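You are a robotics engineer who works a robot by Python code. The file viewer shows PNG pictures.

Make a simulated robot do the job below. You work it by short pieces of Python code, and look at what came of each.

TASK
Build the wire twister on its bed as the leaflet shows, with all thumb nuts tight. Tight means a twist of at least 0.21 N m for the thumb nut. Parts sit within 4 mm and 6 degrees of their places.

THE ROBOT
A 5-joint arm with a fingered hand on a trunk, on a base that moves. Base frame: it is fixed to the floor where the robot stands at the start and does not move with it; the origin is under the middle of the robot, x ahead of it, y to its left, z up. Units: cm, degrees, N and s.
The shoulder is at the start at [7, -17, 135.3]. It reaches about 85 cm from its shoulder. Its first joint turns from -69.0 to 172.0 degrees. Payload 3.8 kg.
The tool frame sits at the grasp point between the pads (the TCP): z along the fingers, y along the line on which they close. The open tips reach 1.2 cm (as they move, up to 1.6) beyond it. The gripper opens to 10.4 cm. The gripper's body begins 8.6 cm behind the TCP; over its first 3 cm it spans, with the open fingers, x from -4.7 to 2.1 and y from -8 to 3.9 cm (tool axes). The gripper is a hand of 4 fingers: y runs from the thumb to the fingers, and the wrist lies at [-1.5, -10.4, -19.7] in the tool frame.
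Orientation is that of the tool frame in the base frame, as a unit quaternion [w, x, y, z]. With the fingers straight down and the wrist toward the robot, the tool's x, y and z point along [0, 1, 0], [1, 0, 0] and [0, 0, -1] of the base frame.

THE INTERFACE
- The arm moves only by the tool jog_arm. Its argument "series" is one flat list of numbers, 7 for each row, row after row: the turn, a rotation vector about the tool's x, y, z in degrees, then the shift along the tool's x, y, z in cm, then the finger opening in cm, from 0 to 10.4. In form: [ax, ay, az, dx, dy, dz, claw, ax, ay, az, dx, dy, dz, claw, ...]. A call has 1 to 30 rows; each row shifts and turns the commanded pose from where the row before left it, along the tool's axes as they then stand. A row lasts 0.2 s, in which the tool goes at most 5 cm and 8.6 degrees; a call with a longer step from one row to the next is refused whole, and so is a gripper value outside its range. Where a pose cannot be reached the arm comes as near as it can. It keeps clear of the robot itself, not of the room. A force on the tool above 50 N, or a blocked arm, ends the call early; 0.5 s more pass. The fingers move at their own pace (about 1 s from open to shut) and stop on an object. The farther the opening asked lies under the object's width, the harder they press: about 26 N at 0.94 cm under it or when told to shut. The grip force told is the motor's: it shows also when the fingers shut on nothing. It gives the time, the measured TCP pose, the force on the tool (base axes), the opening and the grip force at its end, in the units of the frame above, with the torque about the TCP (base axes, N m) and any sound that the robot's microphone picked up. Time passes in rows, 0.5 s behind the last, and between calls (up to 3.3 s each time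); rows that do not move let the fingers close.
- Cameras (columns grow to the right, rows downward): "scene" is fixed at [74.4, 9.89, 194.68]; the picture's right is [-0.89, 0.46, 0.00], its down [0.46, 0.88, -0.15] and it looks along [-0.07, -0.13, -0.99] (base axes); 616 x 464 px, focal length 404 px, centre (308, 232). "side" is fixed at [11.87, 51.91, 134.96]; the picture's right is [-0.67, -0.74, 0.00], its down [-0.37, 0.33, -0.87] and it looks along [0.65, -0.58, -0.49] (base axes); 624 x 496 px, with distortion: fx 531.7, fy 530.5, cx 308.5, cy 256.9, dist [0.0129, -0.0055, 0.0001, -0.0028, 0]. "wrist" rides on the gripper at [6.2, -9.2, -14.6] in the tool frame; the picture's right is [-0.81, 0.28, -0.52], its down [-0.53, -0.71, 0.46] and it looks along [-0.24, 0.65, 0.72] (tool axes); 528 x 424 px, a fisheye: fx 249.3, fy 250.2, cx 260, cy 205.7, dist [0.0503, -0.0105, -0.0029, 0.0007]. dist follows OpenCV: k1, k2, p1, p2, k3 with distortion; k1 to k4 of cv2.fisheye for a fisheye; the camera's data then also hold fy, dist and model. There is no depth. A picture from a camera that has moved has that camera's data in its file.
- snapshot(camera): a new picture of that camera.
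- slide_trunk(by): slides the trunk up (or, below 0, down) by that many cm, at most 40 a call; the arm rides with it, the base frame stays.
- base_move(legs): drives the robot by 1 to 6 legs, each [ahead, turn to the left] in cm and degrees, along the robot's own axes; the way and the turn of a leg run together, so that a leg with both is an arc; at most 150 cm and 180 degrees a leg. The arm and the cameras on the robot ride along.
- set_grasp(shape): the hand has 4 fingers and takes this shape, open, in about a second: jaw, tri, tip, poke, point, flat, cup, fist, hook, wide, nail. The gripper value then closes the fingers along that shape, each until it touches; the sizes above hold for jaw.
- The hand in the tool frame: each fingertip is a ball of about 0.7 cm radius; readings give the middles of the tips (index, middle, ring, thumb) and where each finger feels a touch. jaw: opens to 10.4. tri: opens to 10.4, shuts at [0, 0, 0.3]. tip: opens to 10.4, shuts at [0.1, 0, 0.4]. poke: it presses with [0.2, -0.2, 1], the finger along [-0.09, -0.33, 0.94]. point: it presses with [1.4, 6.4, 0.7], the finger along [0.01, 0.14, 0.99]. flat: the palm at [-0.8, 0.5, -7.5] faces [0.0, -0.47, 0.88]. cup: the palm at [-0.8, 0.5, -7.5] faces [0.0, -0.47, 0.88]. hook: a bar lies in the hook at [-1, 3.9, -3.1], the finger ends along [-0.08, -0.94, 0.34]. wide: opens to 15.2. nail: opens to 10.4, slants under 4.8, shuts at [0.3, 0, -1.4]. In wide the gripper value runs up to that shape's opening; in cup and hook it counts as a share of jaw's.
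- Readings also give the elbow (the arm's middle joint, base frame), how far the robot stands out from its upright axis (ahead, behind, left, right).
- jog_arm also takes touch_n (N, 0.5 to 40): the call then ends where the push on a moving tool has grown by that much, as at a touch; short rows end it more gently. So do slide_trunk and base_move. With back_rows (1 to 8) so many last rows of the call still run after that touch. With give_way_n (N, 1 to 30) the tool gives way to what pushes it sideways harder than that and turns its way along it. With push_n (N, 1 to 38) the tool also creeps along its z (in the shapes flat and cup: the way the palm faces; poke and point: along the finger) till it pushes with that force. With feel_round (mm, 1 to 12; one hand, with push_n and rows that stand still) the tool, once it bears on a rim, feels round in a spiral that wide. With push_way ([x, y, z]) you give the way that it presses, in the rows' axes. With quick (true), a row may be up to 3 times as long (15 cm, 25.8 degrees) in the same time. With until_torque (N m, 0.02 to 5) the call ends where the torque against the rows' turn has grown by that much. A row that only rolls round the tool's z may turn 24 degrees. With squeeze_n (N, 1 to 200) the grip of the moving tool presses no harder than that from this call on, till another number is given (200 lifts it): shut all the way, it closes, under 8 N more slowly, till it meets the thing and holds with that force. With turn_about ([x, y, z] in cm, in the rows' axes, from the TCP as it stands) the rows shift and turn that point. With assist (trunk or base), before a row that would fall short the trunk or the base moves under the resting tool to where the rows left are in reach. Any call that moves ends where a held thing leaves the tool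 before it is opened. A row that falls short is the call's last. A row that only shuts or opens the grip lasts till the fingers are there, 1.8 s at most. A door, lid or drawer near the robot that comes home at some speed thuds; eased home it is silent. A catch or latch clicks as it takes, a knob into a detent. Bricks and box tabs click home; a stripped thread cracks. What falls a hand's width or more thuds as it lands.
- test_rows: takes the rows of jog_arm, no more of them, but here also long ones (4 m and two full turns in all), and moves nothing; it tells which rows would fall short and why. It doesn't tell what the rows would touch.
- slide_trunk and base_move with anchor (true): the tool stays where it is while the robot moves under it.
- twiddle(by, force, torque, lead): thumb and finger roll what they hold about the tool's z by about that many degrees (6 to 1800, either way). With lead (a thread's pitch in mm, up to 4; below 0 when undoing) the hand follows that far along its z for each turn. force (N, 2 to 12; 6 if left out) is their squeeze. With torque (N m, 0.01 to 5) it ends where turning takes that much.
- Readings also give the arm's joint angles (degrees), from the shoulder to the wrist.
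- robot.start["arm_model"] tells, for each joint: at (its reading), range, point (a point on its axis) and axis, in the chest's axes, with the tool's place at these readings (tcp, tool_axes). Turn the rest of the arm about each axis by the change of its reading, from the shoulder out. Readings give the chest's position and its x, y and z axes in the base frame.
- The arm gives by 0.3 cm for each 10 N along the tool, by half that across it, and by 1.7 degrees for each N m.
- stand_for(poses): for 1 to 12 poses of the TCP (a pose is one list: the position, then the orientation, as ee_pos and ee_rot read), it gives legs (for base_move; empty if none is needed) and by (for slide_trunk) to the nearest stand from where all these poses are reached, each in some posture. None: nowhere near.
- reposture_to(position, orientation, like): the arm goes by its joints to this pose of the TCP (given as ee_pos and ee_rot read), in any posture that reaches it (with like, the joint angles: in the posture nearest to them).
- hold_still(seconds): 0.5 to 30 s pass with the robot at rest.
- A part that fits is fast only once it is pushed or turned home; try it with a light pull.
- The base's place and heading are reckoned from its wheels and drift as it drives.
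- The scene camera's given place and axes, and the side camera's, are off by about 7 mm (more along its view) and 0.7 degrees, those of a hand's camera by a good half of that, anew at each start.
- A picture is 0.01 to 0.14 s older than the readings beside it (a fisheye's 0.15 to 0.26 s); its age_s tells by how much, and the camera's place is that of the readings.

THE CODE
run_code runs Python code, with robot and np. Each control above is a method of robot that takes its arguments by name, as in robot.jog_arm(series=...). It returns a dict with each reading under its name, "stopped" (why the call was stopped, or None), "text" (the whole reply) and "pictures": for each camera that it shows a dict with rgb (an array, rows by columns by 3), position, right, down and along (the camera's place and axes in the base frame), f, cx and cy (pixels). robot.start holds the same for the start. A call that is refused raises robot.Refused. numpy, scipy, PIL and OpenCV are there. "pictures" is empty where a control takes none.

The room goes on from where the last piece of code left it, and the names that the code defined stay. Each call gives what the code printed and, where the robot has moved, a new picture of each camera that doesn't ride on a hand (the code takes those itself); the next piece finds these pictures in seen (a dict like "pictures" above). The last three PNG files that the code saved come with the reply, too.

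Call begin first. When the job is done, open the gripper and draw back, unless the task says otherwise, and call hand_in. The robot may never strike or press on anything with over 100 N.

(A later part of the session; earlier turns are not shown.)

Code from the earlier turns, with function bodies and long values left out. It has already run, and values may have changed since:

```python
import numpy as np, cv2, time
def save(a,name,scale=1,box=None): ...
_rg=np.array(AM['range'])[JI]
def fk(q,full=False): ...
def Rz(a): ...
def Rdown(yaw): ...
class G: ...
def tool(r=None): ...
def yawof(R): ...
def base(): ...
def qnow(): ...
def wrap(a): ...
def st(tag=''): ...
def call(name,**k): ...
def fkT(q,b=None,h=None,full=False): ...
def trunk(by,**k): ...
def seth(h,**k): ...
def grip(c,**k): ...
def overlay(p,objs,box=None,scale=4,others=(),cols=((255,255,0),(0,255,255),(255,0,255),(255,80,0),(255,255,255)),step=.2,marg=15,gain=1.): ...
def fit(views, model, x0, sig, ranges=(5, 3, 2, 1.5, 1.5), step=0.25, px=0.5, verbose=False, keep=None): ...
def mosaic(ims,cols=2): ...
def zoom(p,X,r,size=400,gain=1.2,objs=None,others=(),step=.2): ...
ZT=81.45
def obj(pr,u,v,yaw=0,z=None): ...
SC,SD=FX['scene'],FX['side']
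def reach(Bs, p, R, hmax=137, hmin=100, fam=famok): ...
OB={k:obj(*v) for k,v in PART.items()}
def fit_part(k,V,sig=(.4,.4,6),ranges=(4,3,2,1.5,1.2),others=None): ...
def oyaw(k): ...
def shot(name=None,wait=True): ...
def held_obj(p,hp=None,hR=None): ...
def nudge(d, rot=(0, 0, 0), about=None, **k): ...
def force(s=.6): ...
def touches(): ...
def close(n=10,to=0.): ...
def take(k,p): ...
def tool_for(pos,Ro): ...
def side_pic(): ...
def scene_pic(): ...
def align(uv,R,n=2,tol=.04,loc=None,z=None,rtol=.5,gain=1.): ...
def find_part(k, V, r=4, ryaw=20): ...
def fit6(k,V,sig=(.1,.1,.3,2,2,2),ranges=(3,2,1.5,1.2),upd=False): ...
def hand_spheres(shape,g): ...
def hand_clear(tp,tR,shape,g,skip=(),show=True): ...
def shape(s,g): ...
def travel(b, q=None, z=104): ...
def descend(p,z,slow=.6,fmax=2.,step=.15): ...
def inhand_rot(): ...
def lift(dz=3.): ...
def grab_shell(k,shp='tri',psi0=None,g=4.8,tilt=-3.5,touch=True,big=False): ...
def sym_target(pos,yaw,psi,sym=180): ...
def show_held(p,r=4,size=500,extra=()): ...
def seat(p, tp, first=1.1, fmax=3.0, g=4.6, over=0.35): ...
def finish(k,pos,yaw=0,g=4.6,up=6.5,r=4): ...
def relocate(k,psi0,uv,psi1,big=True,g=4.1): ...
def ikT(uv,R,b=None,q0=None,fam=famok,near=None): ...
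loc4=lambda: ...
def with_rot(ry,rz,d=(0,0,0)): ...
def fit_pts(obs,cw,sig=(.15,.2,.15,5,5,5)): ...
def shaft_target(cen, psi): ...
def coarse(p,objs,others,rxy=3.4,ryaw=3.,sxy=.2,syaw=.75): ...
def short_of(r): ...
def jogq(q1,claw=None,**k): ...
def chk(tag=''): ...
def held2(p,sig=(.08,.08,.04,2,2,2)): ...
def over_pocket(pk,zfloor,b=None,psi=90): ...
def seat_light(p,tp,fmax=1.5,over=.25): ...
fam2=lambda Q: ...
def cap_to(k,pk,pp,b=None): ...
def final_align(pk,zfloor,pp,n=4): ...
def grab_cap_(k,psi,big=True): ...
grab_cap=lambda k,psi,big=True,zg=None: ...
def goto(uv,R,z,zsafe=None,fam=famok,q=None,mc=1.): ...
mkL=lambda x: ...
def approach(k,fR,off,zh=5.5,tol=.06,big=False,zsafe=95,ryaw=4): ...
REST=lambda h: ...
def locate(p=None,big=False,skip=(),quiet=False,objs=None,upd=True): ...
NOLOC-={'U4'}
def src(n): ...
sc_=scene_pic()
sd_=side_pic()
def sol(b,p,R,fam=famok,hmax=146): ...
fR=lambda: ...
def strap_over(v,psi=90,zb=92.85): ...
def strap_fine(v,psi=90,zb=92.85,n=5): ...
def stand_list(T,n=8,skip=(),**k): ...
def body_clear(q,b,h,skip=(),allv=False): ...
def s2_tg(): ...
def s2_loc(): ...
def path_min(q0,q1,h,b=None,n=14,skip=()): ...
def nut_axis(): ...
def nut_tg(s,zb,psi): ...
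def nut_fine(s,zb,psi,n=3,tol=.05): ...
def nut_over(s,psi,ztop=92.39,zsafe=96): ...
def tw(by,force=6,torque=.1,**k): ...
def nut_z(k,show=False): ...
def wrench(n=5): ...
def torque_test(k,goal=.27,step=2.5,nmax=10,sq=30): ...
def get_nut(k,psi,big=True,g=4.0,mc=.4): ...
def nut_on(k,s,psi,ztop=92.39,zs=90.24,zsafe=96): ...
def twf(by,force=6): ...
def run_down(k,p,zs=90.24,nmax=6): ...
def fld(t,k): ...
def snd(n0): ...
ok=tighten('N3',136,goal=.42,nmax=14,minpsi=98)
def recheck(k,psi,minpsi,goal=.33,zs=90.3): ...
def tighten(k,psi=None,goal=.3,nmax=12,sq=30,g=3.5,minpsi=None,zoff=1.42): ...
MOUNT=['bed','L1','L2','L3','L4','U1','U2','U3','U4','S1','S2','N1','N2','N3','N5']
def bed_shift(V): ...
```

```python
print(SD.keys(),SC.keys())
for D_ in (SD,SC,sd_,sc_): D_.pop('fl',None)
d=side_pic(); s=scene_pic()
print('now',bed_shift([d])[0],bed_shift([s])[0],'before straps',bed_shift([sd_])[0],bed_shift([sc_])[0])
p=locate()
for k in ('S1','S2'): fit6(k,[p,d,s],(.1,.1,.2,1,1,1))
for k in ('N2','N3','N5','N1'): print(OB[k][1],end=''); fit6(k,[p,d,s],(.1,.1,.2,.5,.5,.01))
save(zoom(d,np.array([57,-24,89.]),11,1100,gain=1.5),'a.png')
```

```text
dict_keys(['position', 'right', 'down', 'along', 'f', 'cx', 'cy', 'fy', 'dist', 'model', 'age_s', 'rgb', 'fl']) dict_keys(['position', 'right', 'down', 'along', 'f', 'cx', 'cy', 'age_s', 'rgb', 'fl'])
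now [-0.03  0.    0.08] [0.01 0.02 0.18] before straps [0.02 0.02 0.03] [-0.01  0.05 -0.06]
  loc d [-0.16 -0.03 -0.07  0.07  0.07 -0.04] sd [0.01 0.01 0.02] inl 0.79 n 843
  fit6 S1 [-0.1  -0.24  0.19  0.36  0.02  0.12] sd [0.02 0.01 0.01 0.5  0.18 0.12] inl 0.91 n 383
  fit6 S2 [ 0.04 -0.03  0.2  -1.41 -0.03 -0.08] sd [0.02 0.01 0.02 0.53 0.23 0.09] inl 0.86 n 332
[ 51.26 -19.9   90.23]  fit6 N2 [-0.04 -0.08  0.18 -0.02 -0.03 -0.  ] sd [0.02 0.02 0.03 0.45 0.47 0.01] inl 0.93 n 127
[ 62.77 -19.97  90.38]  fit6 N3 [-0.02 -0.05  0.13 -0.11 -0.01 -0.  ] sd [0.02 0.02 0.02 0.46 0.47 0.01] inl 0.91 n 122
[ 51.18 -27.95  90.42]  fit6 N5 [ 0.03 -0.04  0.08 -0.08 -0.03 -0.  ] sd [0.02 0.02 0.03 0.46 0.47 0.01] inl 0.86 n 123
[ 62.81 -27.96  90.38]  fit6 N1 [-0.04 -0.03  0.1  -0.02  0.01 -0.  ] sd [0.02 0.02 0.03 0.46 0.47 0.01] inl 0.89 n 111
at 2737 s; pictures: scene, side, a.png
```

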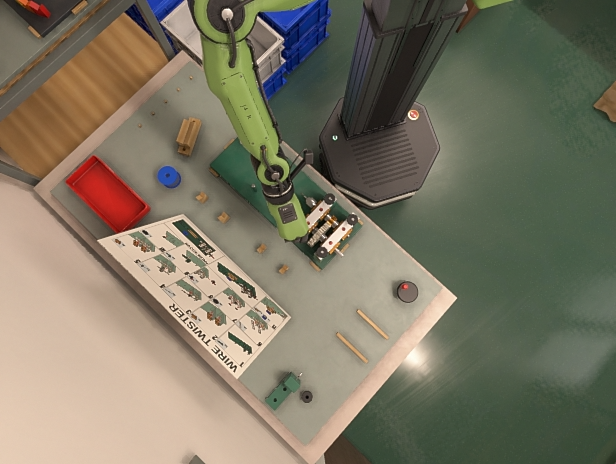

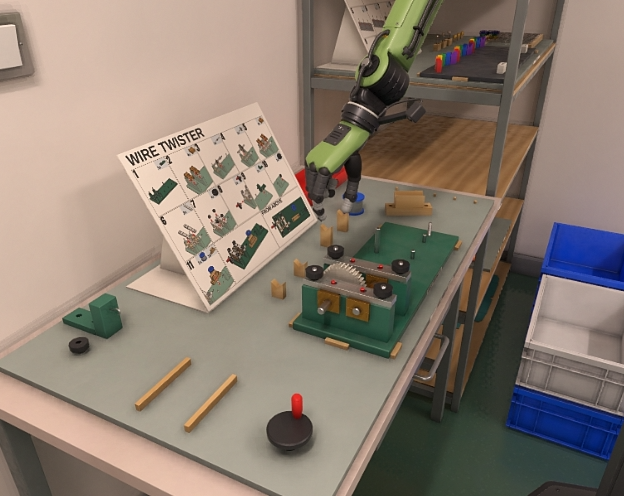

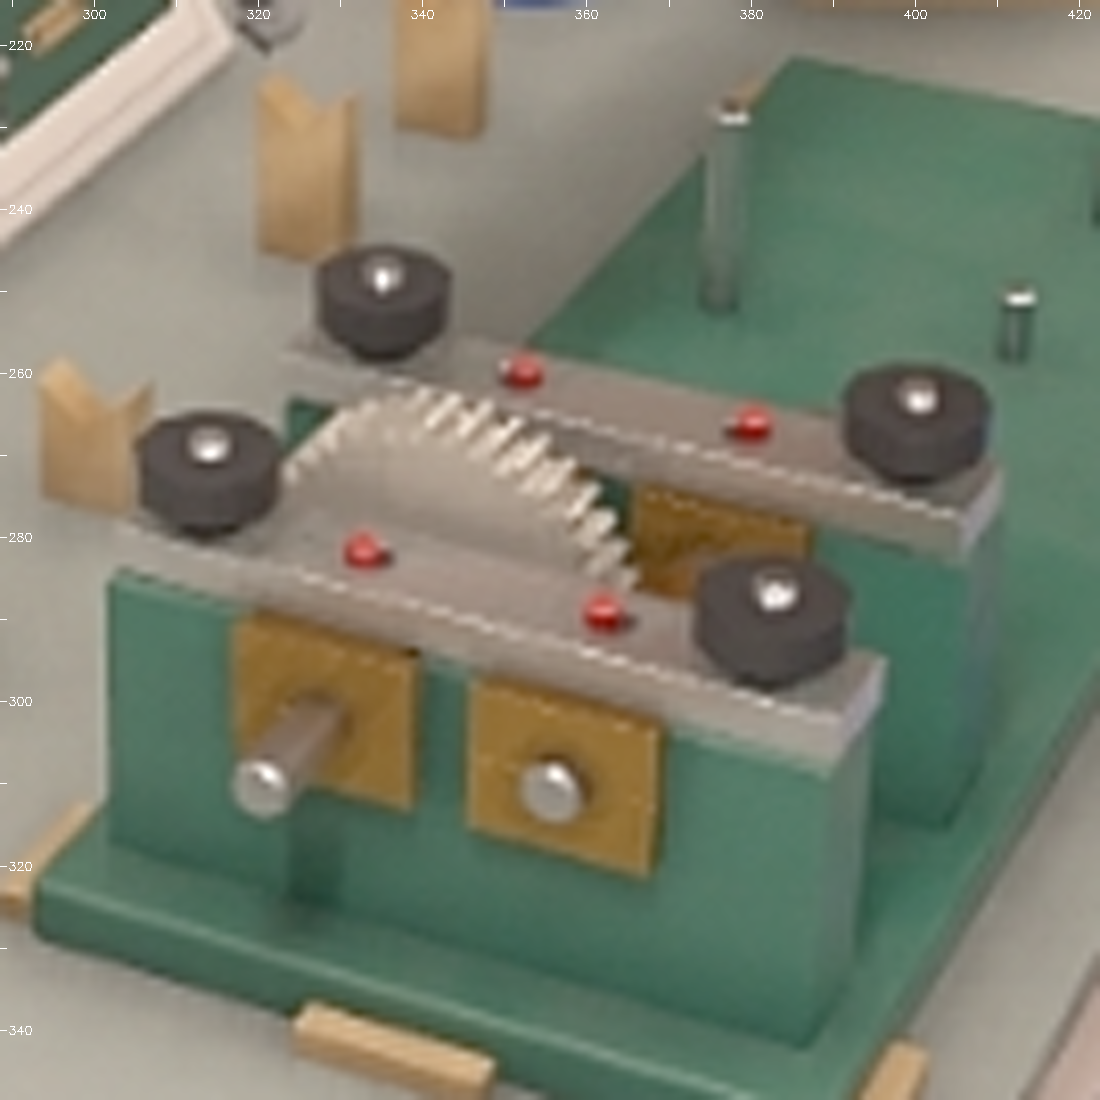

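```python
for k in ('S1','S2'): fit6(k,[p,d,s],(.1,.1,.2,.3,.3,1),upd=True)
for k in ('N2','N3','N5','N1'): fit6(k,[p,d,s],(.1,.1,.2,.1,.1,.01),upd=True)
print(OB['SH2'],OB['C'])
def Rf(rho):
    r=np.radians(rho); y=np.array([np.sin(r),0,-np.cos(r)]); z=np.array([0,-1.,0]); return np.c_[np.cross(y,z),y,z]
fall=lambda Q:np.ones(len(Q),bool)
shape('tri',6.4)
for rho in (-60,-45,-30,0,30,45,60,75,90):
    R=Rf(rho); tp=np.array([59.48,-14.6,87.9]); print('rho',rho,end=' '); hand_clear(tp,R,'tri',6.3,['C']); S=hand_spheres('tri',6.3); print('   lowest %.2f'%((S[:,:3]@R.T+tp)[:,2]-S[:,3]).min())
    stand_list([(tp,R),(tp+[0,4,0],R)],3,skip=['table','C','bed','SH2','R1','R2'],fam=fall,hmax=138,hmin=85,tol=2)
```

```text
fit6 S1 [-0.1  -0.25  0.21  0.13 -0.25 -0.03] sd [0.02 0.01 0.01 0.27 0.14 0.11] inl 0.91 n 386
  fit6 S2 [ 0.02 -0.02  0.21 -0.2   0.04 -0.09] sd [0.02 0.01 0.02 0.27 0.18 0.09] inl 0.86 n 330
  fit6 N2 [-0.04 -0.08  0.18 -0.   -0.   -0.  ] sd [0.01 0.02 0.03 0.1  0.1  0.01] inl 0.93 n 128
  fit6 N3 [-0.02 -0.04  0.14 -0.   -0.   -0.  ] sd [0.02 0.02 0.02 0.1  0.1  0.01] inl 0.92 n 121
  fit6 N5 [ 0.03 -0.04  0.08 -0.   -0.   -0.  ] sd [0.01 0.01 0.03 0.1  0.1  0.01] inl 0.86 n 125
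  fit6 N1 [-0.04 -0.03  0.1  -0.    0.   -0.  ] sd [0.02 0.01 0.03 0.1  0.1  0.01] inl 0.89 n 111
([('c', (0, -6.0, 0), (0, 8.42, 0), 0.5), ('c', (0, -1.95, 0), (0, 1.95, 0), 0.85), ('c', (0, -0.68, 0), (0, 0.68, 0), 3.87)], array([ 59.48, -23.98,  87.82]), array([[1., 0., 0.],
       [0., 1., 0.],
       [0., 0., 1.]])) ([('c', (0, 0, 0), (0, 0, np.float64(1.8463408815266975)), np.float64(1.3287602713999427)), ('c', (0, 0, np.float64(1.8463408815266975)), (0, 0, np.float64(2.61819069708641)), np.float64(2.8282430548514546)), ('c', (np.float64(1.876364219289259), 0, np.float64(2.61819069708641)), (np.float64(1.876364219289259), 0, np.float64(6.060319091471124)), np.float64(0.6044928536668764))], array([54.02,  3.91, 81.45]), array([[-0.,  1.,  0.],
       [-1., -0.,  0.],
       [ 0.,  0.,  1.]]))
rho -60   clear [('bed', 2.38), ('SH1', 2.41), ('L3', 2.46)]
   lowest 83.09
[35. 51. 20.] base clear 13.3 [([-21, 46, 55, -92, -110], 134, 22, '2.3 SH1'), ([-24, 44, 65, -100, -107], 134, 14, '6.2 SH1')]
[26. 45. 30.] base clear 11.8 [([-11, 43, 40, -91, -110], 136, 12, '2.3 SH1'), ([-14, 41, 50, -99, -107], 136, 13, '6.2 SH1')]
[47. 54. 10.] base clear 13.6 [([-34, 49, 69, -91, -106], 133, 23, '2.3 SH1'), ([-37, 48, 79, -99, -104], 132, 15, '6.2 SH1')]
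rho -45   clear [('bed', 1.92), ('L3', 2.51), ('SH2', 2.7)]
   lowest 82.51
[29. 48. 20.] base clear 12.4 [([-16, 46, 58, -91, -101], 135, 22, '2.5 L3'), ([-18, 44, 69, -99, -99], 134, 14, '6.4 SH1')]
[20. 42. 30.] base clear 12.2 [([-6, 44, 44, -90, -101], 137, 13, '2.5 L3'), ([-8, 42, 54, -98, -98], 136, 13, '6.4 SH1')]
[41. 51. 10.] base clear 11.8 [([-29, 48, 75, -91, -97], 134, 23, '2.5 L3'), ([-32, 47, 85, -99, -95], 133, 15, '6.4 SH1')]
rho -30   clear [('bed', 1.67), ('SH2', 2.69), ('L3', 2.76)]
   lowest 81.82
[26. 45. 20.] base clear 10.7 [([-16, 45, 65, -88, -88], 136, 24, '2.5 L3'), ([-18, 44, 76, -97, -87], 135, 16, '6.5 L3')]
[14. 51. 20.] base clear 20.6 [([6, 54, 51, -88, -107], 125, 15, '2.6 L3'), ([3, 53, 60, -96, -104], 125, 13, '6.5 L3')]
[38. 48. 10.] base clear 9.4 [([-30, 48, 82, -89, -85], 135, 25, '2.5 L3'), ([-32, 47, 93, -98, -83], 133, 17, '6.5 L3')]
rho 0   clear [('bed', 1.64), ('SH2', 2.68), ('L4', 3.19)]
   lowest 81.53
[ 2. 27. 40.] base clear 16.8 [([0, 45, 54, -85, -63], 135, 18, '2.8 L4'), ([-1, 45, 64, -95, -63], 133, 15, '6.6 L4')]
[ 8. 36. 30.] base clear 14.8 [([-6, 47, 63, -83, -66], 134, 25, '2.8 L4'), ([-7, 47, 73, -92, -65], 132, 18, '6.6 L4')]
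[17. 42. 20.] base clear 11.3 [([-15, 49, 77, -83, -66], 133, 29, '2.8 L4'), ([-16, 49, 87, -93, -65], 131, 20, '6.6 L4')]
rho 30   clear [('bed', 1.69), ('SH2', 2.68), ('L4', 2.82)]
   lowest 81.85
[-7.  0. 70.] base clear 24.2 [([-2, 45, 45, -83, -21], 137, 13, '2.6 L4'), ([-1, 46, 52, -92, -22], 135, 17, '6.5 L4')]
[-13.   9.  60.] base clear 29.6 [([3, 54, 48, -83, -34], 129, 14, '2.6 L4'), ([5, 54, 56, -92, -36], 125, 17, '6.5 L4')]
[-1.  9. 60.] base clear 17.6 [([-16, 46, 67, -90, -18], 137, 23, '2.6 L4'), ([-14, 46, 75, -98, -19], 134, 14, '6.5 L4')]
rho 45   clear [('bed', 1.95), ('SH2', 2.69), ('U3', 2.79)]
   lowest 82.55
[-10.  -9.  80.] base clear 28.9 [([-4, 49, 44, -87, -6], 134, 13, '2.6 L4'), ([-2, 51, 51, -95, -8], 131, 15, '6.5 L4')]
[-4.  3. 70.] base clear 21.2 [([-20, 48, 65, -90, 1], 136, 23, '2.6 L4'), ([-18, 49, 71, -98, -1], 133, 15, '6.5 L4')]
[-16.   0.  70.] base clear 33.2 [([-1, 57, 48, -85, -17], 126, 14, '2.6 L4'), ([1, 59, 55, -93, -19], 123, 16, '6.5 L4')]
rho 60   clear [('bed', 2.41), ('U3', 2.55), ('SH2', 2.71)]
   lowest 83.55
[ -7. -12.  90.] base clear 28.1 [([-14, 47, 43, -88, 17], 136, 14, '2.7 L4'), ([-12, 49, 48, -94, 15], 134, 17, '6.6 L4')]
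[-10.   3.  70.] base clear 27.2 [([-23, 57, 67, -92, 11], 129, 22, '2.7 L4'), ([-19, 58, 73, -99, 8], 126, 14, '6.6 L4')]
[-16.  -6.  80.] base clear 34.6 [([-10, 58, 45, -85, 4], 127, 15, '2.7 L4'), ([-7, 59, 51, -92, 2], 124, 18, '6.6 L4')]
rho 75   clear [('SH1', 2.42), ('U3', 2.5), ('L3', 2.68)]
   lowest 81.75
[-16. -15.  90.] base clear 37.3 [([-14, 60, 44, -91, 20], 124, 14, '2.5 U3'), ([-11, 63, 48, -98, 16], 120, 14, '6.4 SH1')]
[ -4. -15. 100.] base clear 27.9 [([-20, 44, 41, -92, 37], 137, 14, '2.5 U3'), ([-18, 46, 44, -97, 34], 135, 16, '6.4 SH1')]
[-13.  -3.  80.] base clear 31.6 [([-25, 59, 59, -93, 27], 127, 22, '2.5 U3'), ([-22, 60, 64, -99, 23], 124, 15, '6.4 SH1')]
rho 90   clear [('SH1', 2.28), ('U3', 2.5), ('L3', 2.5)]
   lowest 78.80
[-10. -15. 100.] base clear 33.8 [([-24, 51, 40, -95, 45], 130, 15, '2.3 SH1'), ([-22, 54, 44, -100, 42], 128, 14, '6.3 SH1')]
[-16.  12.  60.] base clear 32.6 [([-33, 77, 75, -95, 35], 113, 20, '2.3 SH1'), ([-28, 79, 80, -101, 30], 110, 14, '6.3 SH1')]
[-16.   0.  80.] base clear 34.6 [([-32, 64, 58, -93, 41], 122, 21, '2.3 SH1'), ([-29, 66, 62, -98, 37], 120, 16, '6.3 SH1')]
at 2740 s; pictures: scene, side
```

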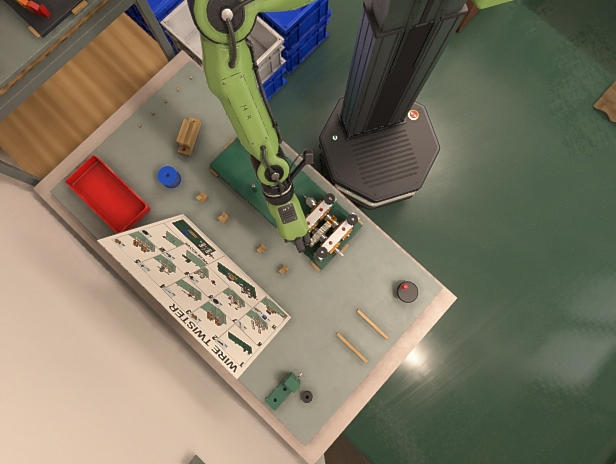

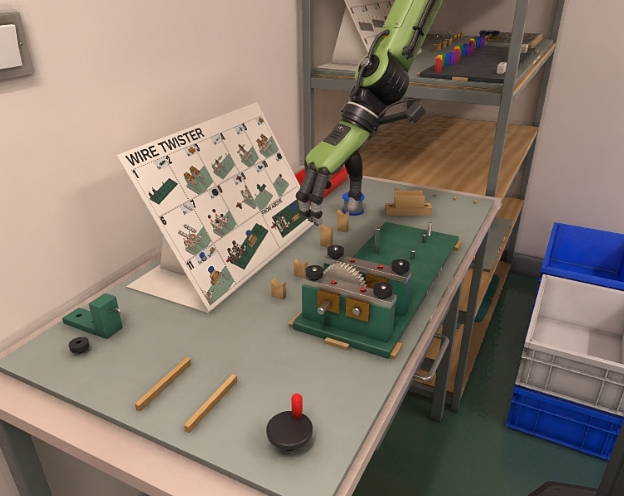

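```python
print(_rg)
tp=np.array([59.48,-14.6,87.9]); idx=np.nonzero(G.Bc>=5)[0]; Bs=G.Bs[idx]
for rho in (35,45,55,65):
    R=Rf(rho); q0,h0,m0=reach(Bs,tp,R,142,90,fall); q1,h1,m1=reach(Bs,tp+[0,3,0],R,142,90,fall); q2,h2,m2=reach(Bs,tp+[1.5,0,0],R,144,90,fall)
    ok=(m0>8)&(m1>8)&(m2>5)&(np.abs(q0-q1).max(1)<15); c=(h0-h1)/3; o=np.nonzero(ok)[0]; o=o[np.argsort(np.abs(c[o]))][:5]
    print('rho',rho,ok.sum())
    for i in o: print('  ',Bs[i],q0[i].round(),'h %.0f m %.0f cv %.2f cu %.2f'%(h0[i],min(m0[i],m1[i]),c[i],(h2[i]-h0[i])/1.5))
```

```text
[[ -66.  170.]
 [ -23.  147.]
 [   2.  144.]
 [-115.  115.]
 [-172.  172.]]
rho 35 827
   [-1. 48. 30.] [ -4.  60.  47. -51. -42.] h 126 m 15 cv 0.00 cu -0.99
   [17. 24. 70.] [-58.  37.  80. -76.  20.] h 141 m 8 cv 0.00 cu 0.77
   [11. 51. 30.] [-34.  62.  60. -49. -15.] h 132 m 27 cv -0.00 cu -0.13
   [-1. 42. 40.] [-15.  57.  45. -51. -27.] h 132 m 16 cv 0.00 cu -0.65
   [ 8. 51. 30.] [-26.  61.  54. -47. -23.] h 131 m 23 cv -0.01 cu -0.32
rho 45 882
   [-13.  39.  40.] [  5.  65.  43. -56. -38.] h 118 m 11 cv 0.00 cu -1.97
   [-4. 42. 40.] [-20.  62.  51. -52. -16.] h 128 m 20 cv 0.00 cu -0.68
   [ 8. 48. 30.] [-42.  70.  72. -56.   2.] h 128 m 24 cv -0.00 cu -0.21
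   [ 8. 30. 60.] [-54.  50.  73. -70.  21.] h 137 m 12 cv -0.00 cu 0.26
   [-4. 48. 30.] [ -5.  65.  51. -51. -33.] h 121 m 18 cv 0.00 cu -1.10
rho 55 822
   [-1. 15. 80.] [-37.  42.  48. -68.  26.] h 141 m 20 cv 0.00 cu -0.13
   [ 5. 15. 80.] [-47.  40.  66. -79.  33.] h 141 m 19 cv 0.00 cu 0.24
   [-7. 21. 70.] [-32.  51.  44. -62.  17.] h 136 m 17 cv 0.01 cu -0.43
   [ 2. 15. 80.] [-42.  41.  57. -73.  30.] h 141 m 24 cv 0.01 cu 0.06
   [ 8. 51. 20.] [-43.  82.  81. -59.  10.] h 120 m 23 cv 0.01 cu -0.58
rho 65 715
   [-1. 15. 80.] [-46.  45.  61. -78.  39.] h 137 m 20 cv -0.00 cu -0.00
   [-10.  21.  70.] [-37.  55.  48. -65.  27.] h 132 m 20 cv 0.00 cu -0.48
   [-4. 15. 80.] [-42.  46.  52. -73.  36.] h 137 m 22 cv -0.00 cu -0.17
   [ 2. 51. 20.] [-33.  85.  78. -58.  10.] h 113 m 33 cv 0.01 cu -1.07
   [11.  6. 90.] [ -53.   35.   84. -100.   49.] h 138 m 12 cv -0.01 cu 0.58
at 2740 s; pictures: none, as the robot has not moved
```

```python
RHO=55; bF=np.array([-2,17,77.]); tpF=np.array([59.48,-14.6,87.9]); pk=np.array([54.02,3.91,ZT+2.23+.35])
for b in [bF,(-7,21,70),(2,15,80),(-1,12,80)]:
    print(b,[(None if s[0] is None else (s[0].round().tolist(),round(s[1],1),int(s[2]))) for s in [sol(b,tpF+d,Rf(RHO),fall,150) for d in ([0,0,0],[0,2,0],[0,6,0],[1,0,0])]+[sol(b,pk,Rdown(90-RHO),fall,150)]])
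stand_list([(pk,Rdown(90-RHO))],5,skip=['table','C'],hmax=132,near=bF); hand_clear(pk,Rdown(35),'tri',6.8,['C']); hand_clear(pk,Rdown(35),'tri',6.8); print(hand_spheres('tri',5.6)[[0,15,30]])
```

```text
[-2. 17. 77.] [([-38.0, 44.0, 49.0, -67.0, 25.0], np.float64(140.0), 20), ([-37.0, 44.0, 51.0, -70.0, 24.0], np.float64(140.0), 21), ([-35.0, 45.0, 56.0, -77.0, 23.0], np.float64(139.7), 24), ([-36.0, 44.0, 46.0, -66.0, 24.0], np.float64(139.8), 18), None]
(-7, 21, 70) [([-32.0, 51.0, 44.0, -62.0, 17.0], np.float64(136.3), 17), ([-32.0, 51.0, 47.0, -65.0, 16.0], np.float64(136.3), 19), ([-30.0, 51.0, 53.0, -72.0, 15.0], np.float64(135.9), 22), ([-30.0, 51.0, 41.0, -60.0, 15.0], np.float64(135.8), 15), ([-37.0, 45.0, 35.0, 26.0, 70.0], np.float64(147.3), 11)]
(2, 15, 80) [([-42.0, 41.0, 57.0, -73.0, 30.0], np.float64(141.1), 23), ([-41.0, 41.0, 59.0, -76.0, 29.0], np.float64(141.1), 24), ([-39.0, 41.0, 63.0, -82.0, 27.0], np.float64(140.9), 27), ([-41.0, 41.0, 54.0, -72.0, 29.0], np.float64(141.2), 23), None]
(-1, 12, 80) [([-36.0, 42.0, 51.0, -73.0, 25.0], np.float64(141.2), 21), ([-35.0, 42.0, 53.0, -76.0, 25.0], np.float64(141.1), 23), ([-32.0, 43.0, 58.0, -82.0, 23.0], np.float64(140.5), 25), ([-34.0, 43.0, 48.0, -71.0, 24.0], np.float64(141.1), 19), None]
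[-7. 12. 50.] base clear 24.0 [([-53, 83, 96, -15, 95], 131, 13, '7.8 R2')]
[-1.  0. 60.] base clear 18.5 [([-52, 76, 111, -36, 96], 131, 14, '7.8 R2')]
[-16.  30.  60.] base clear 36.9 [([-50, 68, 39, 35, 88], 131, 14, '7.8 R2')]
[ 5. 15. 40.] base clear 13.1 [([-52, 74, 115, -28, 78], 131, 13, '7.8 R2')]
[-7. 24. 40.] base clear 25.4 [([-53, 85, 87, 0, 89], 130, 13, '7.8 R2')]
  clear [('R2', 7.4), ('N2', 15.34), ('R1', 15.41)]
  clear [('C', 0.54), ('R2', 7.4), ('N2', 15.34)]
[[ 0.82  3.52  0.4   0.74]
 [-0.88  3.52  0.4   0.74]
 [ 0.   -3.58  0.3   0.8 ]]
at 2740 s; pictures: none, as the robot has not moved
```

```python
bP=np.array([-7,18,50.]); s_=sol(bP,pk,Rdown(35)); print(s_)
trunk(min(6,148.5-G.r['chest position'][2])); q1=ikT((50,-22),Rdown(75)); print(q1); print(goto((50,-22),Rdown(75),104,zsafe=100,q=q1,mc=3)); travel(bP,z=103); st()
print(goto(pk,Rdown(35),95,zsafe=96,mc=3)); p=locate(big=True,skip=['C']); d=side_pic(); find_part('C',[p,d],1.,8)
save(mosaic([zoom(c,OB['C'][1]+[0,0,3],5,700,objs=[OB['C']],gain=1.7) for c in (p,d)]),'a.png'); save(p['rgb'],'b.png',2)
```

```text
(array([-51.38,  74.06,  85.53,  -4.85,  85.94]), np.float64(134.6708296484375), np.float64(14.618846502801134))
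[-52.59  98.57 122.04 -23.06  86.72]
(10.557939725234155, 'bed')
  drove to [-6.7 19.3 49.7]
 p [ 43.1   25.28 104.03] yaw 64.5 tilt [-0.1 -0.1] base [-6.7 19.3 49.7] h 144.5 q [-52  99 122 -23  87] F [-1.1 -0.8  0.1] M [-0.01 -0.01  0.03] gap 6.58 grip 0.1 
(6.901718830338432, 'C')
  loc d [-0.15 -0.16 -0.04  0.11  0.14  0.05] sd [0.04 0.06 0.1 ] inl 0.87 n 313
  found C [54.07  3.91 81.45] yaw -92.9 inl 0.89 n 219
at 2756 s; pictures: scene, side, a.png, b.png
```

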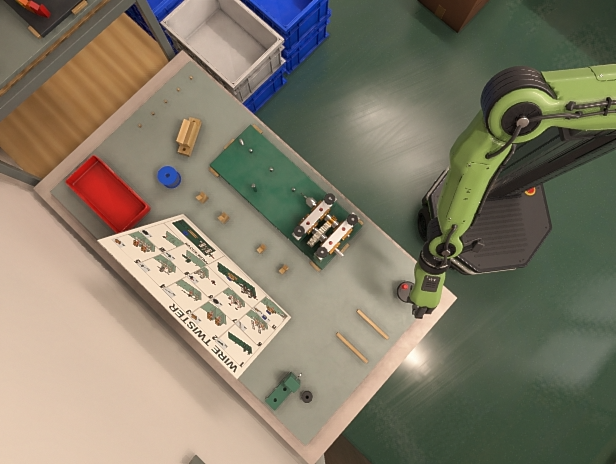

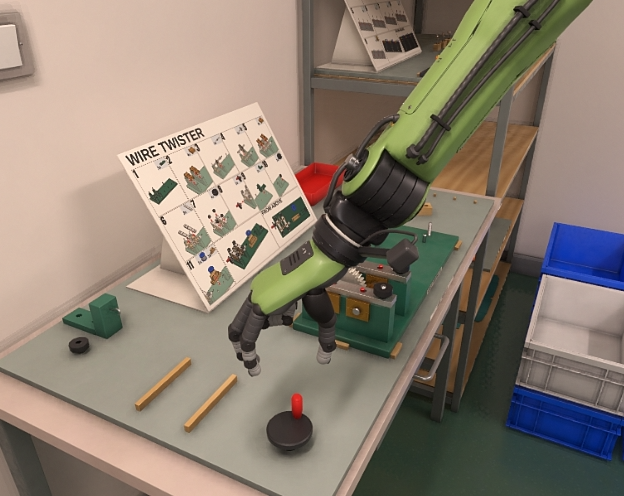

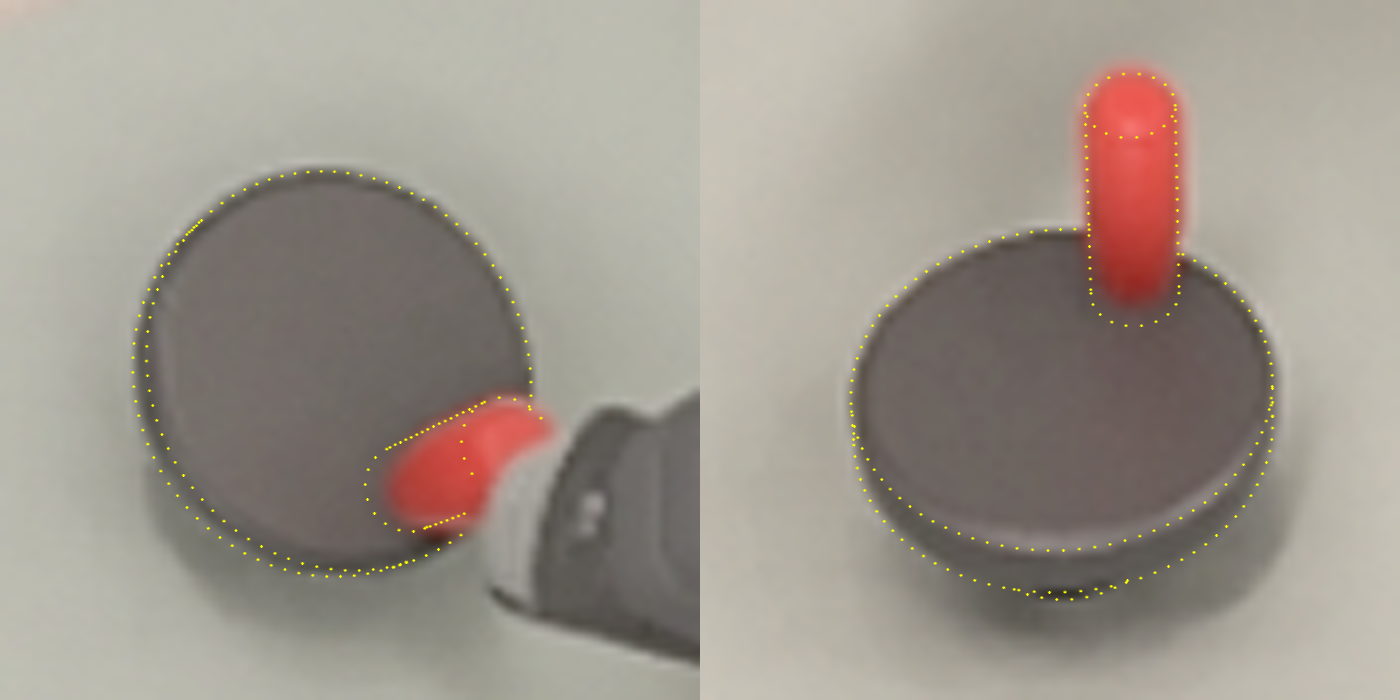

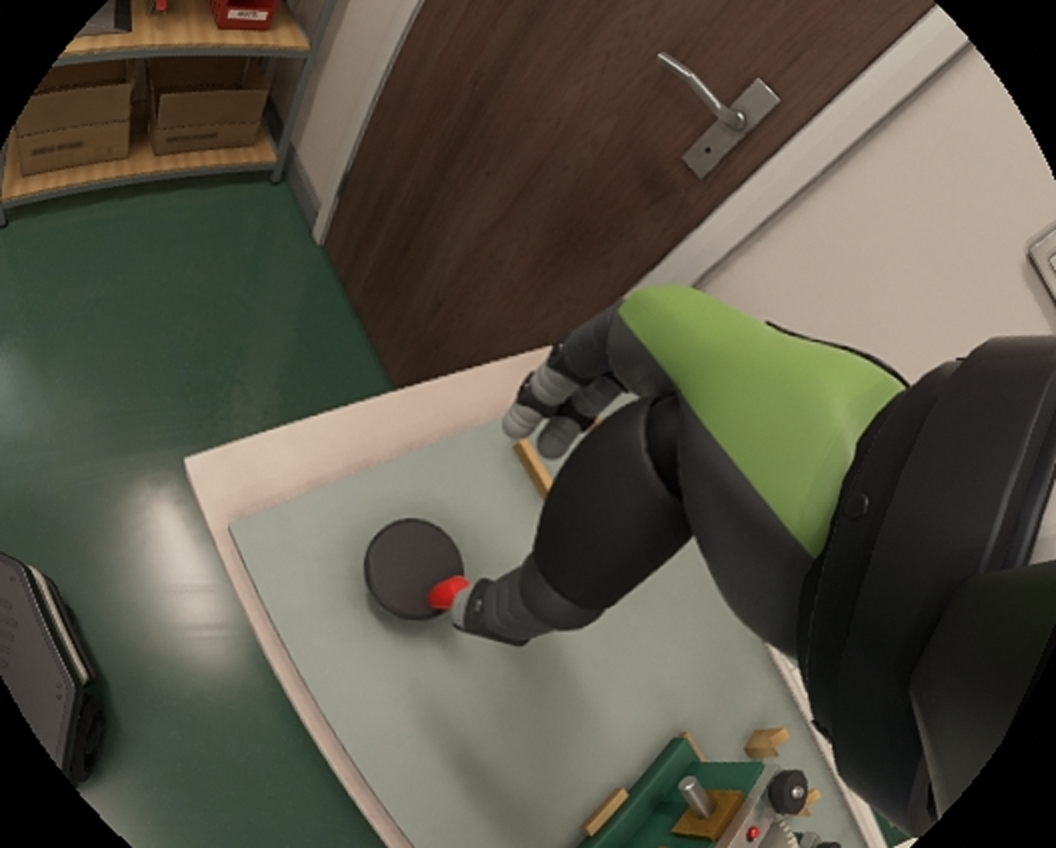

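```python
grip(6.9)
def c_tg():
    R=Rdown(90-RHO+oyaw('C')+90); return OB['C'][1]+[0,0,2.62]+R@[0,.03,0],R
def c_loc():
    p=shot(); fit_part('C',[p],sig=(.3,.3,1.),ranges=(3,2,1.5,1.2)); return p
p=align(c_tg,None,2,tol=.1,loc=c_loc); trunk(89.5-tool()[0][2],touch_n=3); p=align(c_tg,None,4,tol=.05,loc=c_loc); print(OB['C'][1],oyaw('C'))
G.f0=np.zeros(3); d,f=descend(p,ZT+2.62,.6); p=shot(); print(touches(),tool()[0],G.r['fingertips'])
save(mosaic([zoom(c,OB['C'][1]+[0,0,3],5.5,700,objs=[OB['C']],gain=1.7) for c in (p,side_pic())]),'a.png')
```

```text
align (0.29 -0.07) (-0.00 -0.09) rot [-0.05  0.33  0.01] z 95.08 inl 0.87
  align (-0.02 -0.07) (-0.05 0.04) rot [ 0.27 -0.19 -0.15] z 89.41 inl 0.87
[54.05  3.93 81.45] -93.661769776652
  lower 0.15:-0.1 0.30:-0.1 0.45:0.0 0.60:-0.1 f [ 0.   0.1 -0.1] z 83.97
{} [54.12  3.9  83.97] [[0.91, 4.21, 0.44], [-0.93, 4.12, 0.4], [-2.52, -0.64, -5.46], [0.05, -4.17, 0.26]]
at 2774 s; pictures: scene, side, a.png
```

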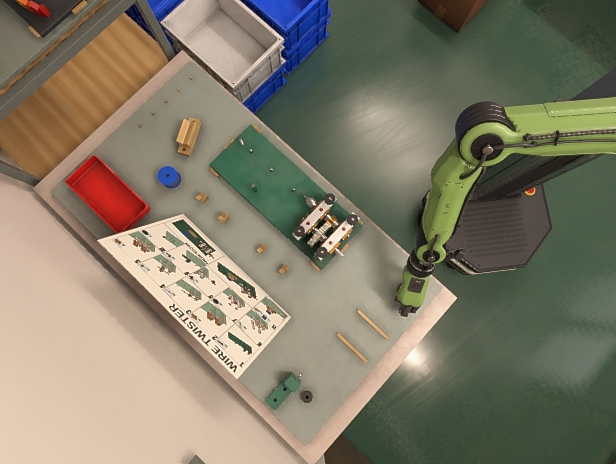

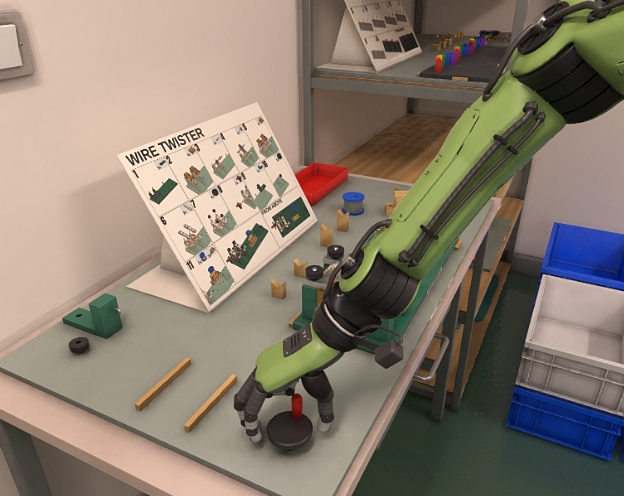

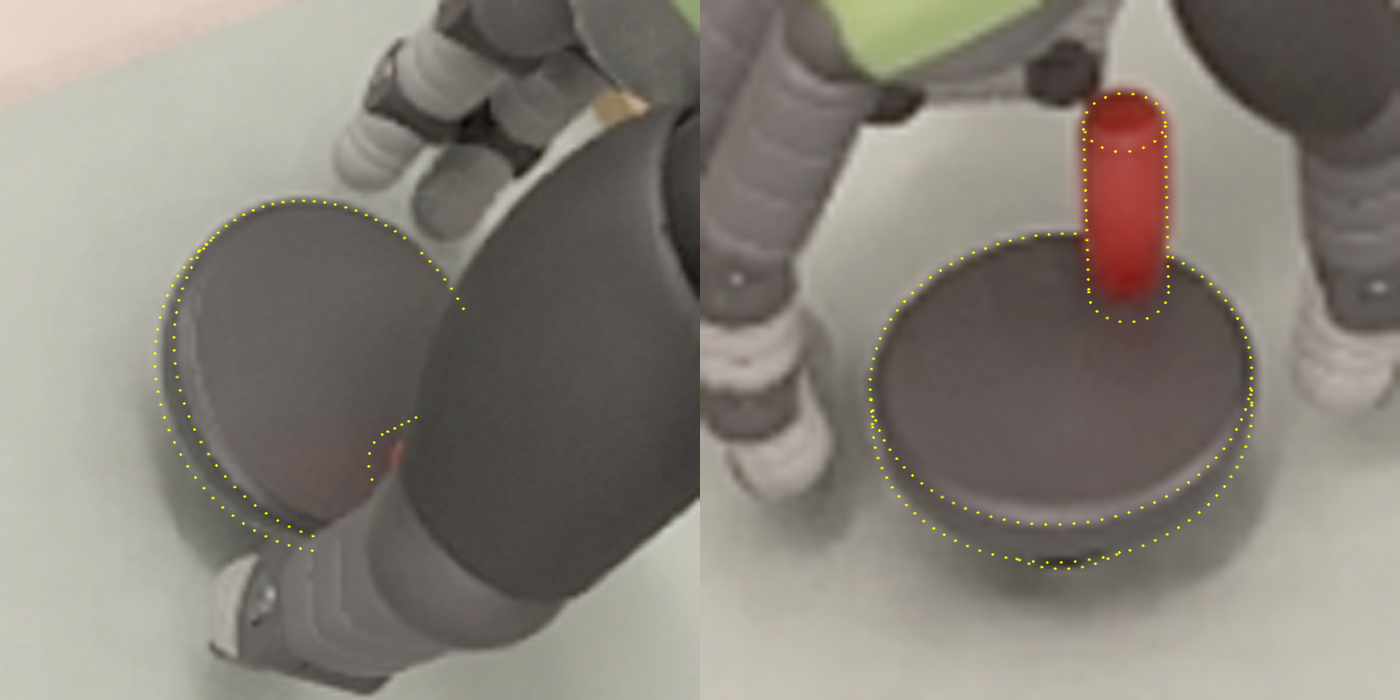

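```python
trunk(.1); p=shot(); close(12); take('C',p); p1=shot(); held2(p1,(.15,.15,.05,.5,.5,1)); print(G.hp,inhand_rot())
lift(3); print(force(2.),G.r['fingertips'],touches()); p=shot(); held2(p,(.08,.08,.05,2,2,1)); print(G.hp,inhand_rot()); show_held(p,5.5,700)
```

```text
closed gap 4.92 grip 12.3 F [ 0.8  0.3 -0. ] {'touch': [[0.82, 2.6, 0.38], [-0.71, 2.49, 0.41], None, [0.06, -2.99, 0.29]]} [[0.87, 3.1, 0.42], [-0.89, 2.94, 0.43], [-2.44, -0.52, -6.35], [0.04, -3.56, 0.25]]
  held d [-0.04 -0.08 -0.   -0.31  0.31  0.58] sd [0.02 0.03 0.02 0.38 0.35 0.71] inl 0.83 n 141
[ 0.06 -0.2   2.7 ] [  0.2   0.7 -35.8]
  lifted, load [1.5 0.4 0. ] gap 4.92 {'touch': [[0.85, 2.64, 0.33], [-0.69, 2.49, 0.43], None, [-0.01, -3.11, 0.32]]}
[-0.04 -0.2  -0.33] [[0.87, 3.1, 0.42], [-0.89, 2.94, 0.43], [-2.5, -0.43, -6.61], [0.04, -3.56, 0.25]] {'touch': [[0.76, 2.67, 0.42], [-0.67, 2.53, 0.38], None, [-0.01, -3.15, 0.43]]}
  held d [ 0.03 -0.01  0.02  0.01  1.04 -0.  ] sd [0.02 0.03 0.02 0.5  0.45 0.73] inl 0.86 n 157
[ 0.09 -0.21  2.72] [ -0.4   1.5 -35.8]
at 2782 s; pictures: scene, side, a.png
```

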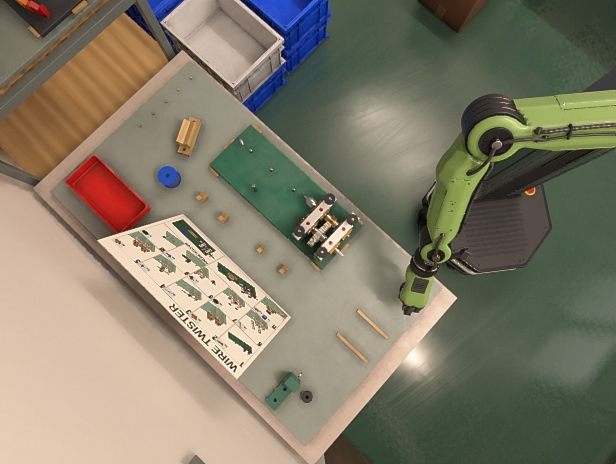

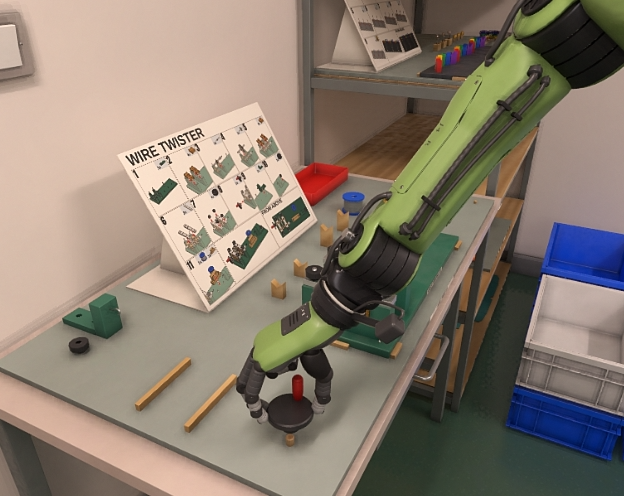

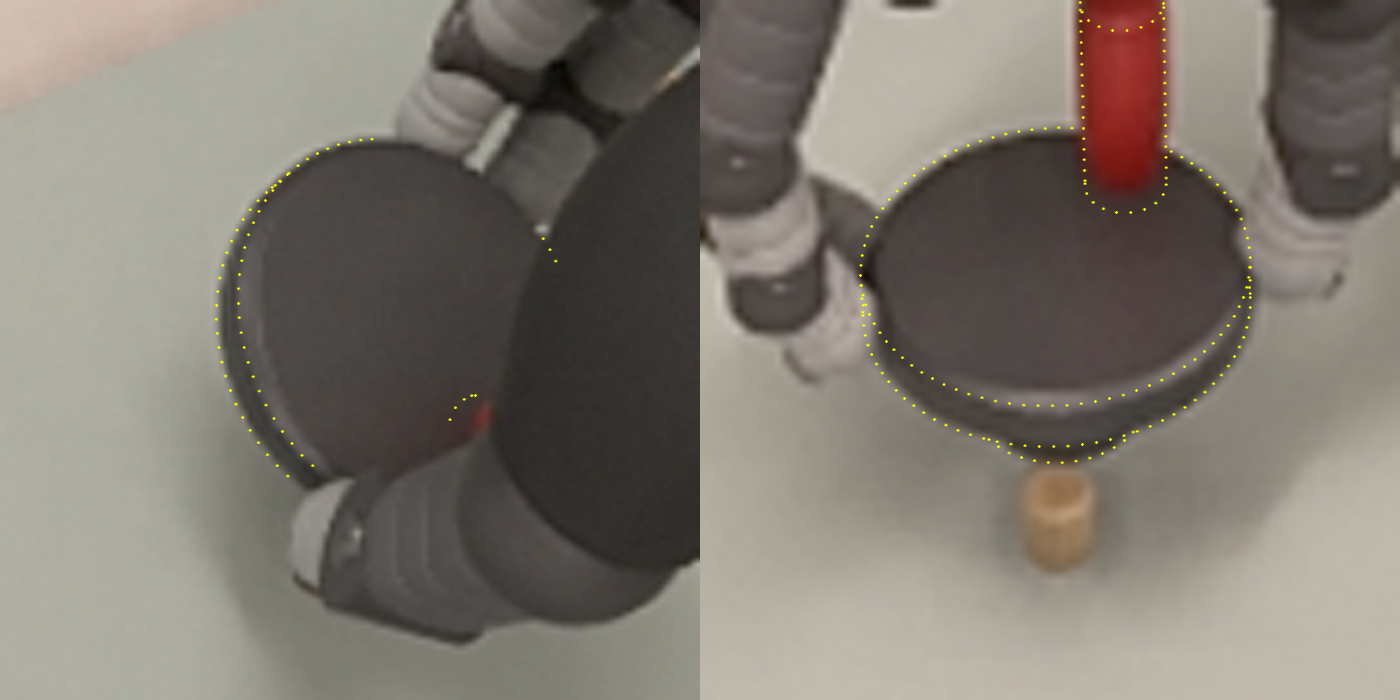

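```python
OB['peg']=([('c',(0,0,0),(0,0,1.3),.5)],np.array([54.05,3.92,ZT]),np.eye(3)); NOLOC.add('peg')
travel((-7,21,70),z=97); st()
RC=np.array([[0,0,1.],[1,0,0],[0,1,0]]).T   # crank: x (handle) up, z along +v
print(np.linalg.det(RC),RC)
tp,tR=tool_for((59.48,-17.2,87.9),RC); print(tp,tR.round(2))
q1=ikT(tp+[0,8,0],tR,fam=fall); print(q1,fk(q1)[0][2]); q0=qnow()
print([(fkT(q0+(q1-q0)*t,base(),148.5)[0].round().tolist(),body_clear(q0+(q1-q0)*t,base(),148.5)) for t in np.linspace(0,1,8)])
```

```text
drove to [-7.  20.7 69.7]
 p [55.59 27.53 97.09] yaw 51.3 tilt [-0.  -0.3] base [-7.  20.7 69.7] h 148.0 q [-51  73  85  -7  88] F [ 0.3 -0.1 -0.4] M [ 0.01 -0.01  0.02] gap 4.89 grip 12.0 {'touch': [[0.75, 2.63, 0.43], [-0.72, 2.53, 0.41], None, [0.14, -3.09, 0.31]]}
1.0 [[0. 1. 0.]
 [0. 0. 1.]
 [1. 0. 0.]]
[ 59.68 -14.48  87.78] [[-0.58  0.81  0.01]
 [-0.03 -0.01 -1.  ]
 [-0.81 -0.58  0.03]]
[-29.25  52.31  57.52 -77.82  12.19] -46.709569905926934
[([56.0, 27.0, 98.0], (16.868489606030955, 'table')), ([61.0, 23.0, 97.0], (14.247068583928227, 'table')), ([65.0, 18.0, 97.0], (12.933411570956745, 'table')), ([67.0, 12.0, 98.0], (12.697155096856797, 'R2')), ([67.0, 6.0, 99.0], (13.337625219506329, 'R2')), ([66.0, 1.0, 100.0], (14.240223357422456, 'R2')), ([63.0, -3.0, 101.0], (14.608139186810202, 'N3')), ([60.0, -6.0, 102.0], (13.004458141919867, 'N3'))]
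at 2788 s; pictures: scene, side
```

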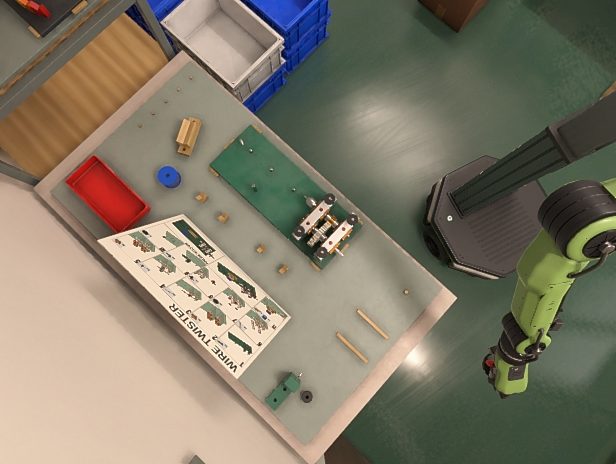

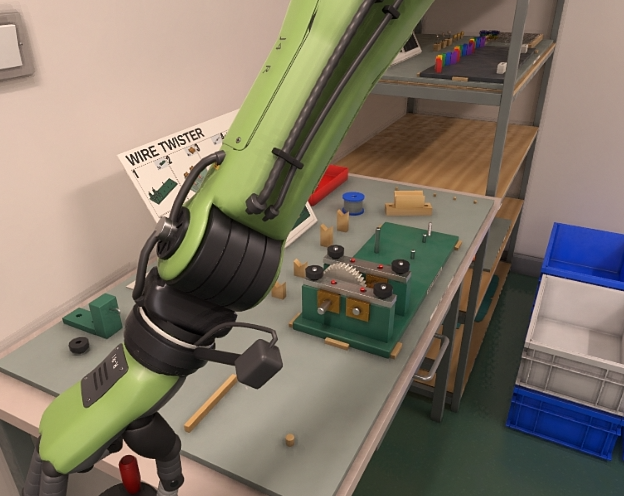

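```python
seth(148.4); jogq(q1); chk(); st(); p=locate(big=True); held2(p,(.08,.08,.05,2,2,1)); print(G.hp,inhand_rot())
tp,tR=tool_for((59.48,-17.2+7,87.9),RC); print([body_clear(qnow(),base(),G.r['chest position'][2]+z-tool()[0][2],allv=True) for z in (92,88)])
trunk(91-tool()[0][2],touch_n=3); chk(); p=locate(big=True); st()
save(overlay(p,[OB[k] for k in ('bed','SH2','SH1','S1','N2','N3')]+[held_obj(p)],(0,0,528,424),2.2),'a.png')
```

```text
p [ 59.81  -6.02 101.52] yaw -0.9 tilt [  0.1 -57.3] base [-6.8 21.  69.7] h 148.4 q [-29  52  57 -78  12] F [ 0.4  0.1 -0.9] M [0.   0.01 0.03] gap 4.85 grip 11.9 {'touch': [[0.78, 2.6, 0.39], [-0.71, 2.53, 0.32], None, [0.14, -3.08, 0.31]]}
  loc d [-0.07  0.41  0.03 -0.01 -0.17  0.33] sd [0.02 0.02 0.03] inl 0.83 n 1002
  held d [ 0.01  0.01  0.01  0.01 -0.19 -0.25] sd [0.04 0.05 0.04 0.92 0.8  0.88] inl 0.88 n 74
[ 0.1  -0.2   2.73] [ -0.3   1.3 -35.5]
[[('R2', 5.9), ('table', 6.2), ('SH2', 7.6), ('peg', 8.0)], [('table', 2.2), ('R2', 2.9), ('peg', 4.8), ('SH2', 7.2)]]
  loc d [ 0.16 -0.12  0.05  0.05 -0.17 -0.11] sd [0.02 0.02 0.05] inl 0.85 n 841
 p [59.87 -5.69 90.97] yaw -0.2 tilt [  0.6 -57.3] base [-6.8 21.1 69.9] h 138.0 q [-29  52  57 -78  12] F [ 0.3 -0.4 -0.2] M [-0.01  0.01  0.  ] gap 4.9 grip 11.5 {'mean force': [-0.16, 0.06, -0.41], 'touch': [[0.81, 2.62, 0.43], [-0.76, 2.42, 0.47], None, [0.13, -3.1, 0.29]]}
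at 2801 s; pictures: scene, side, a.png
```

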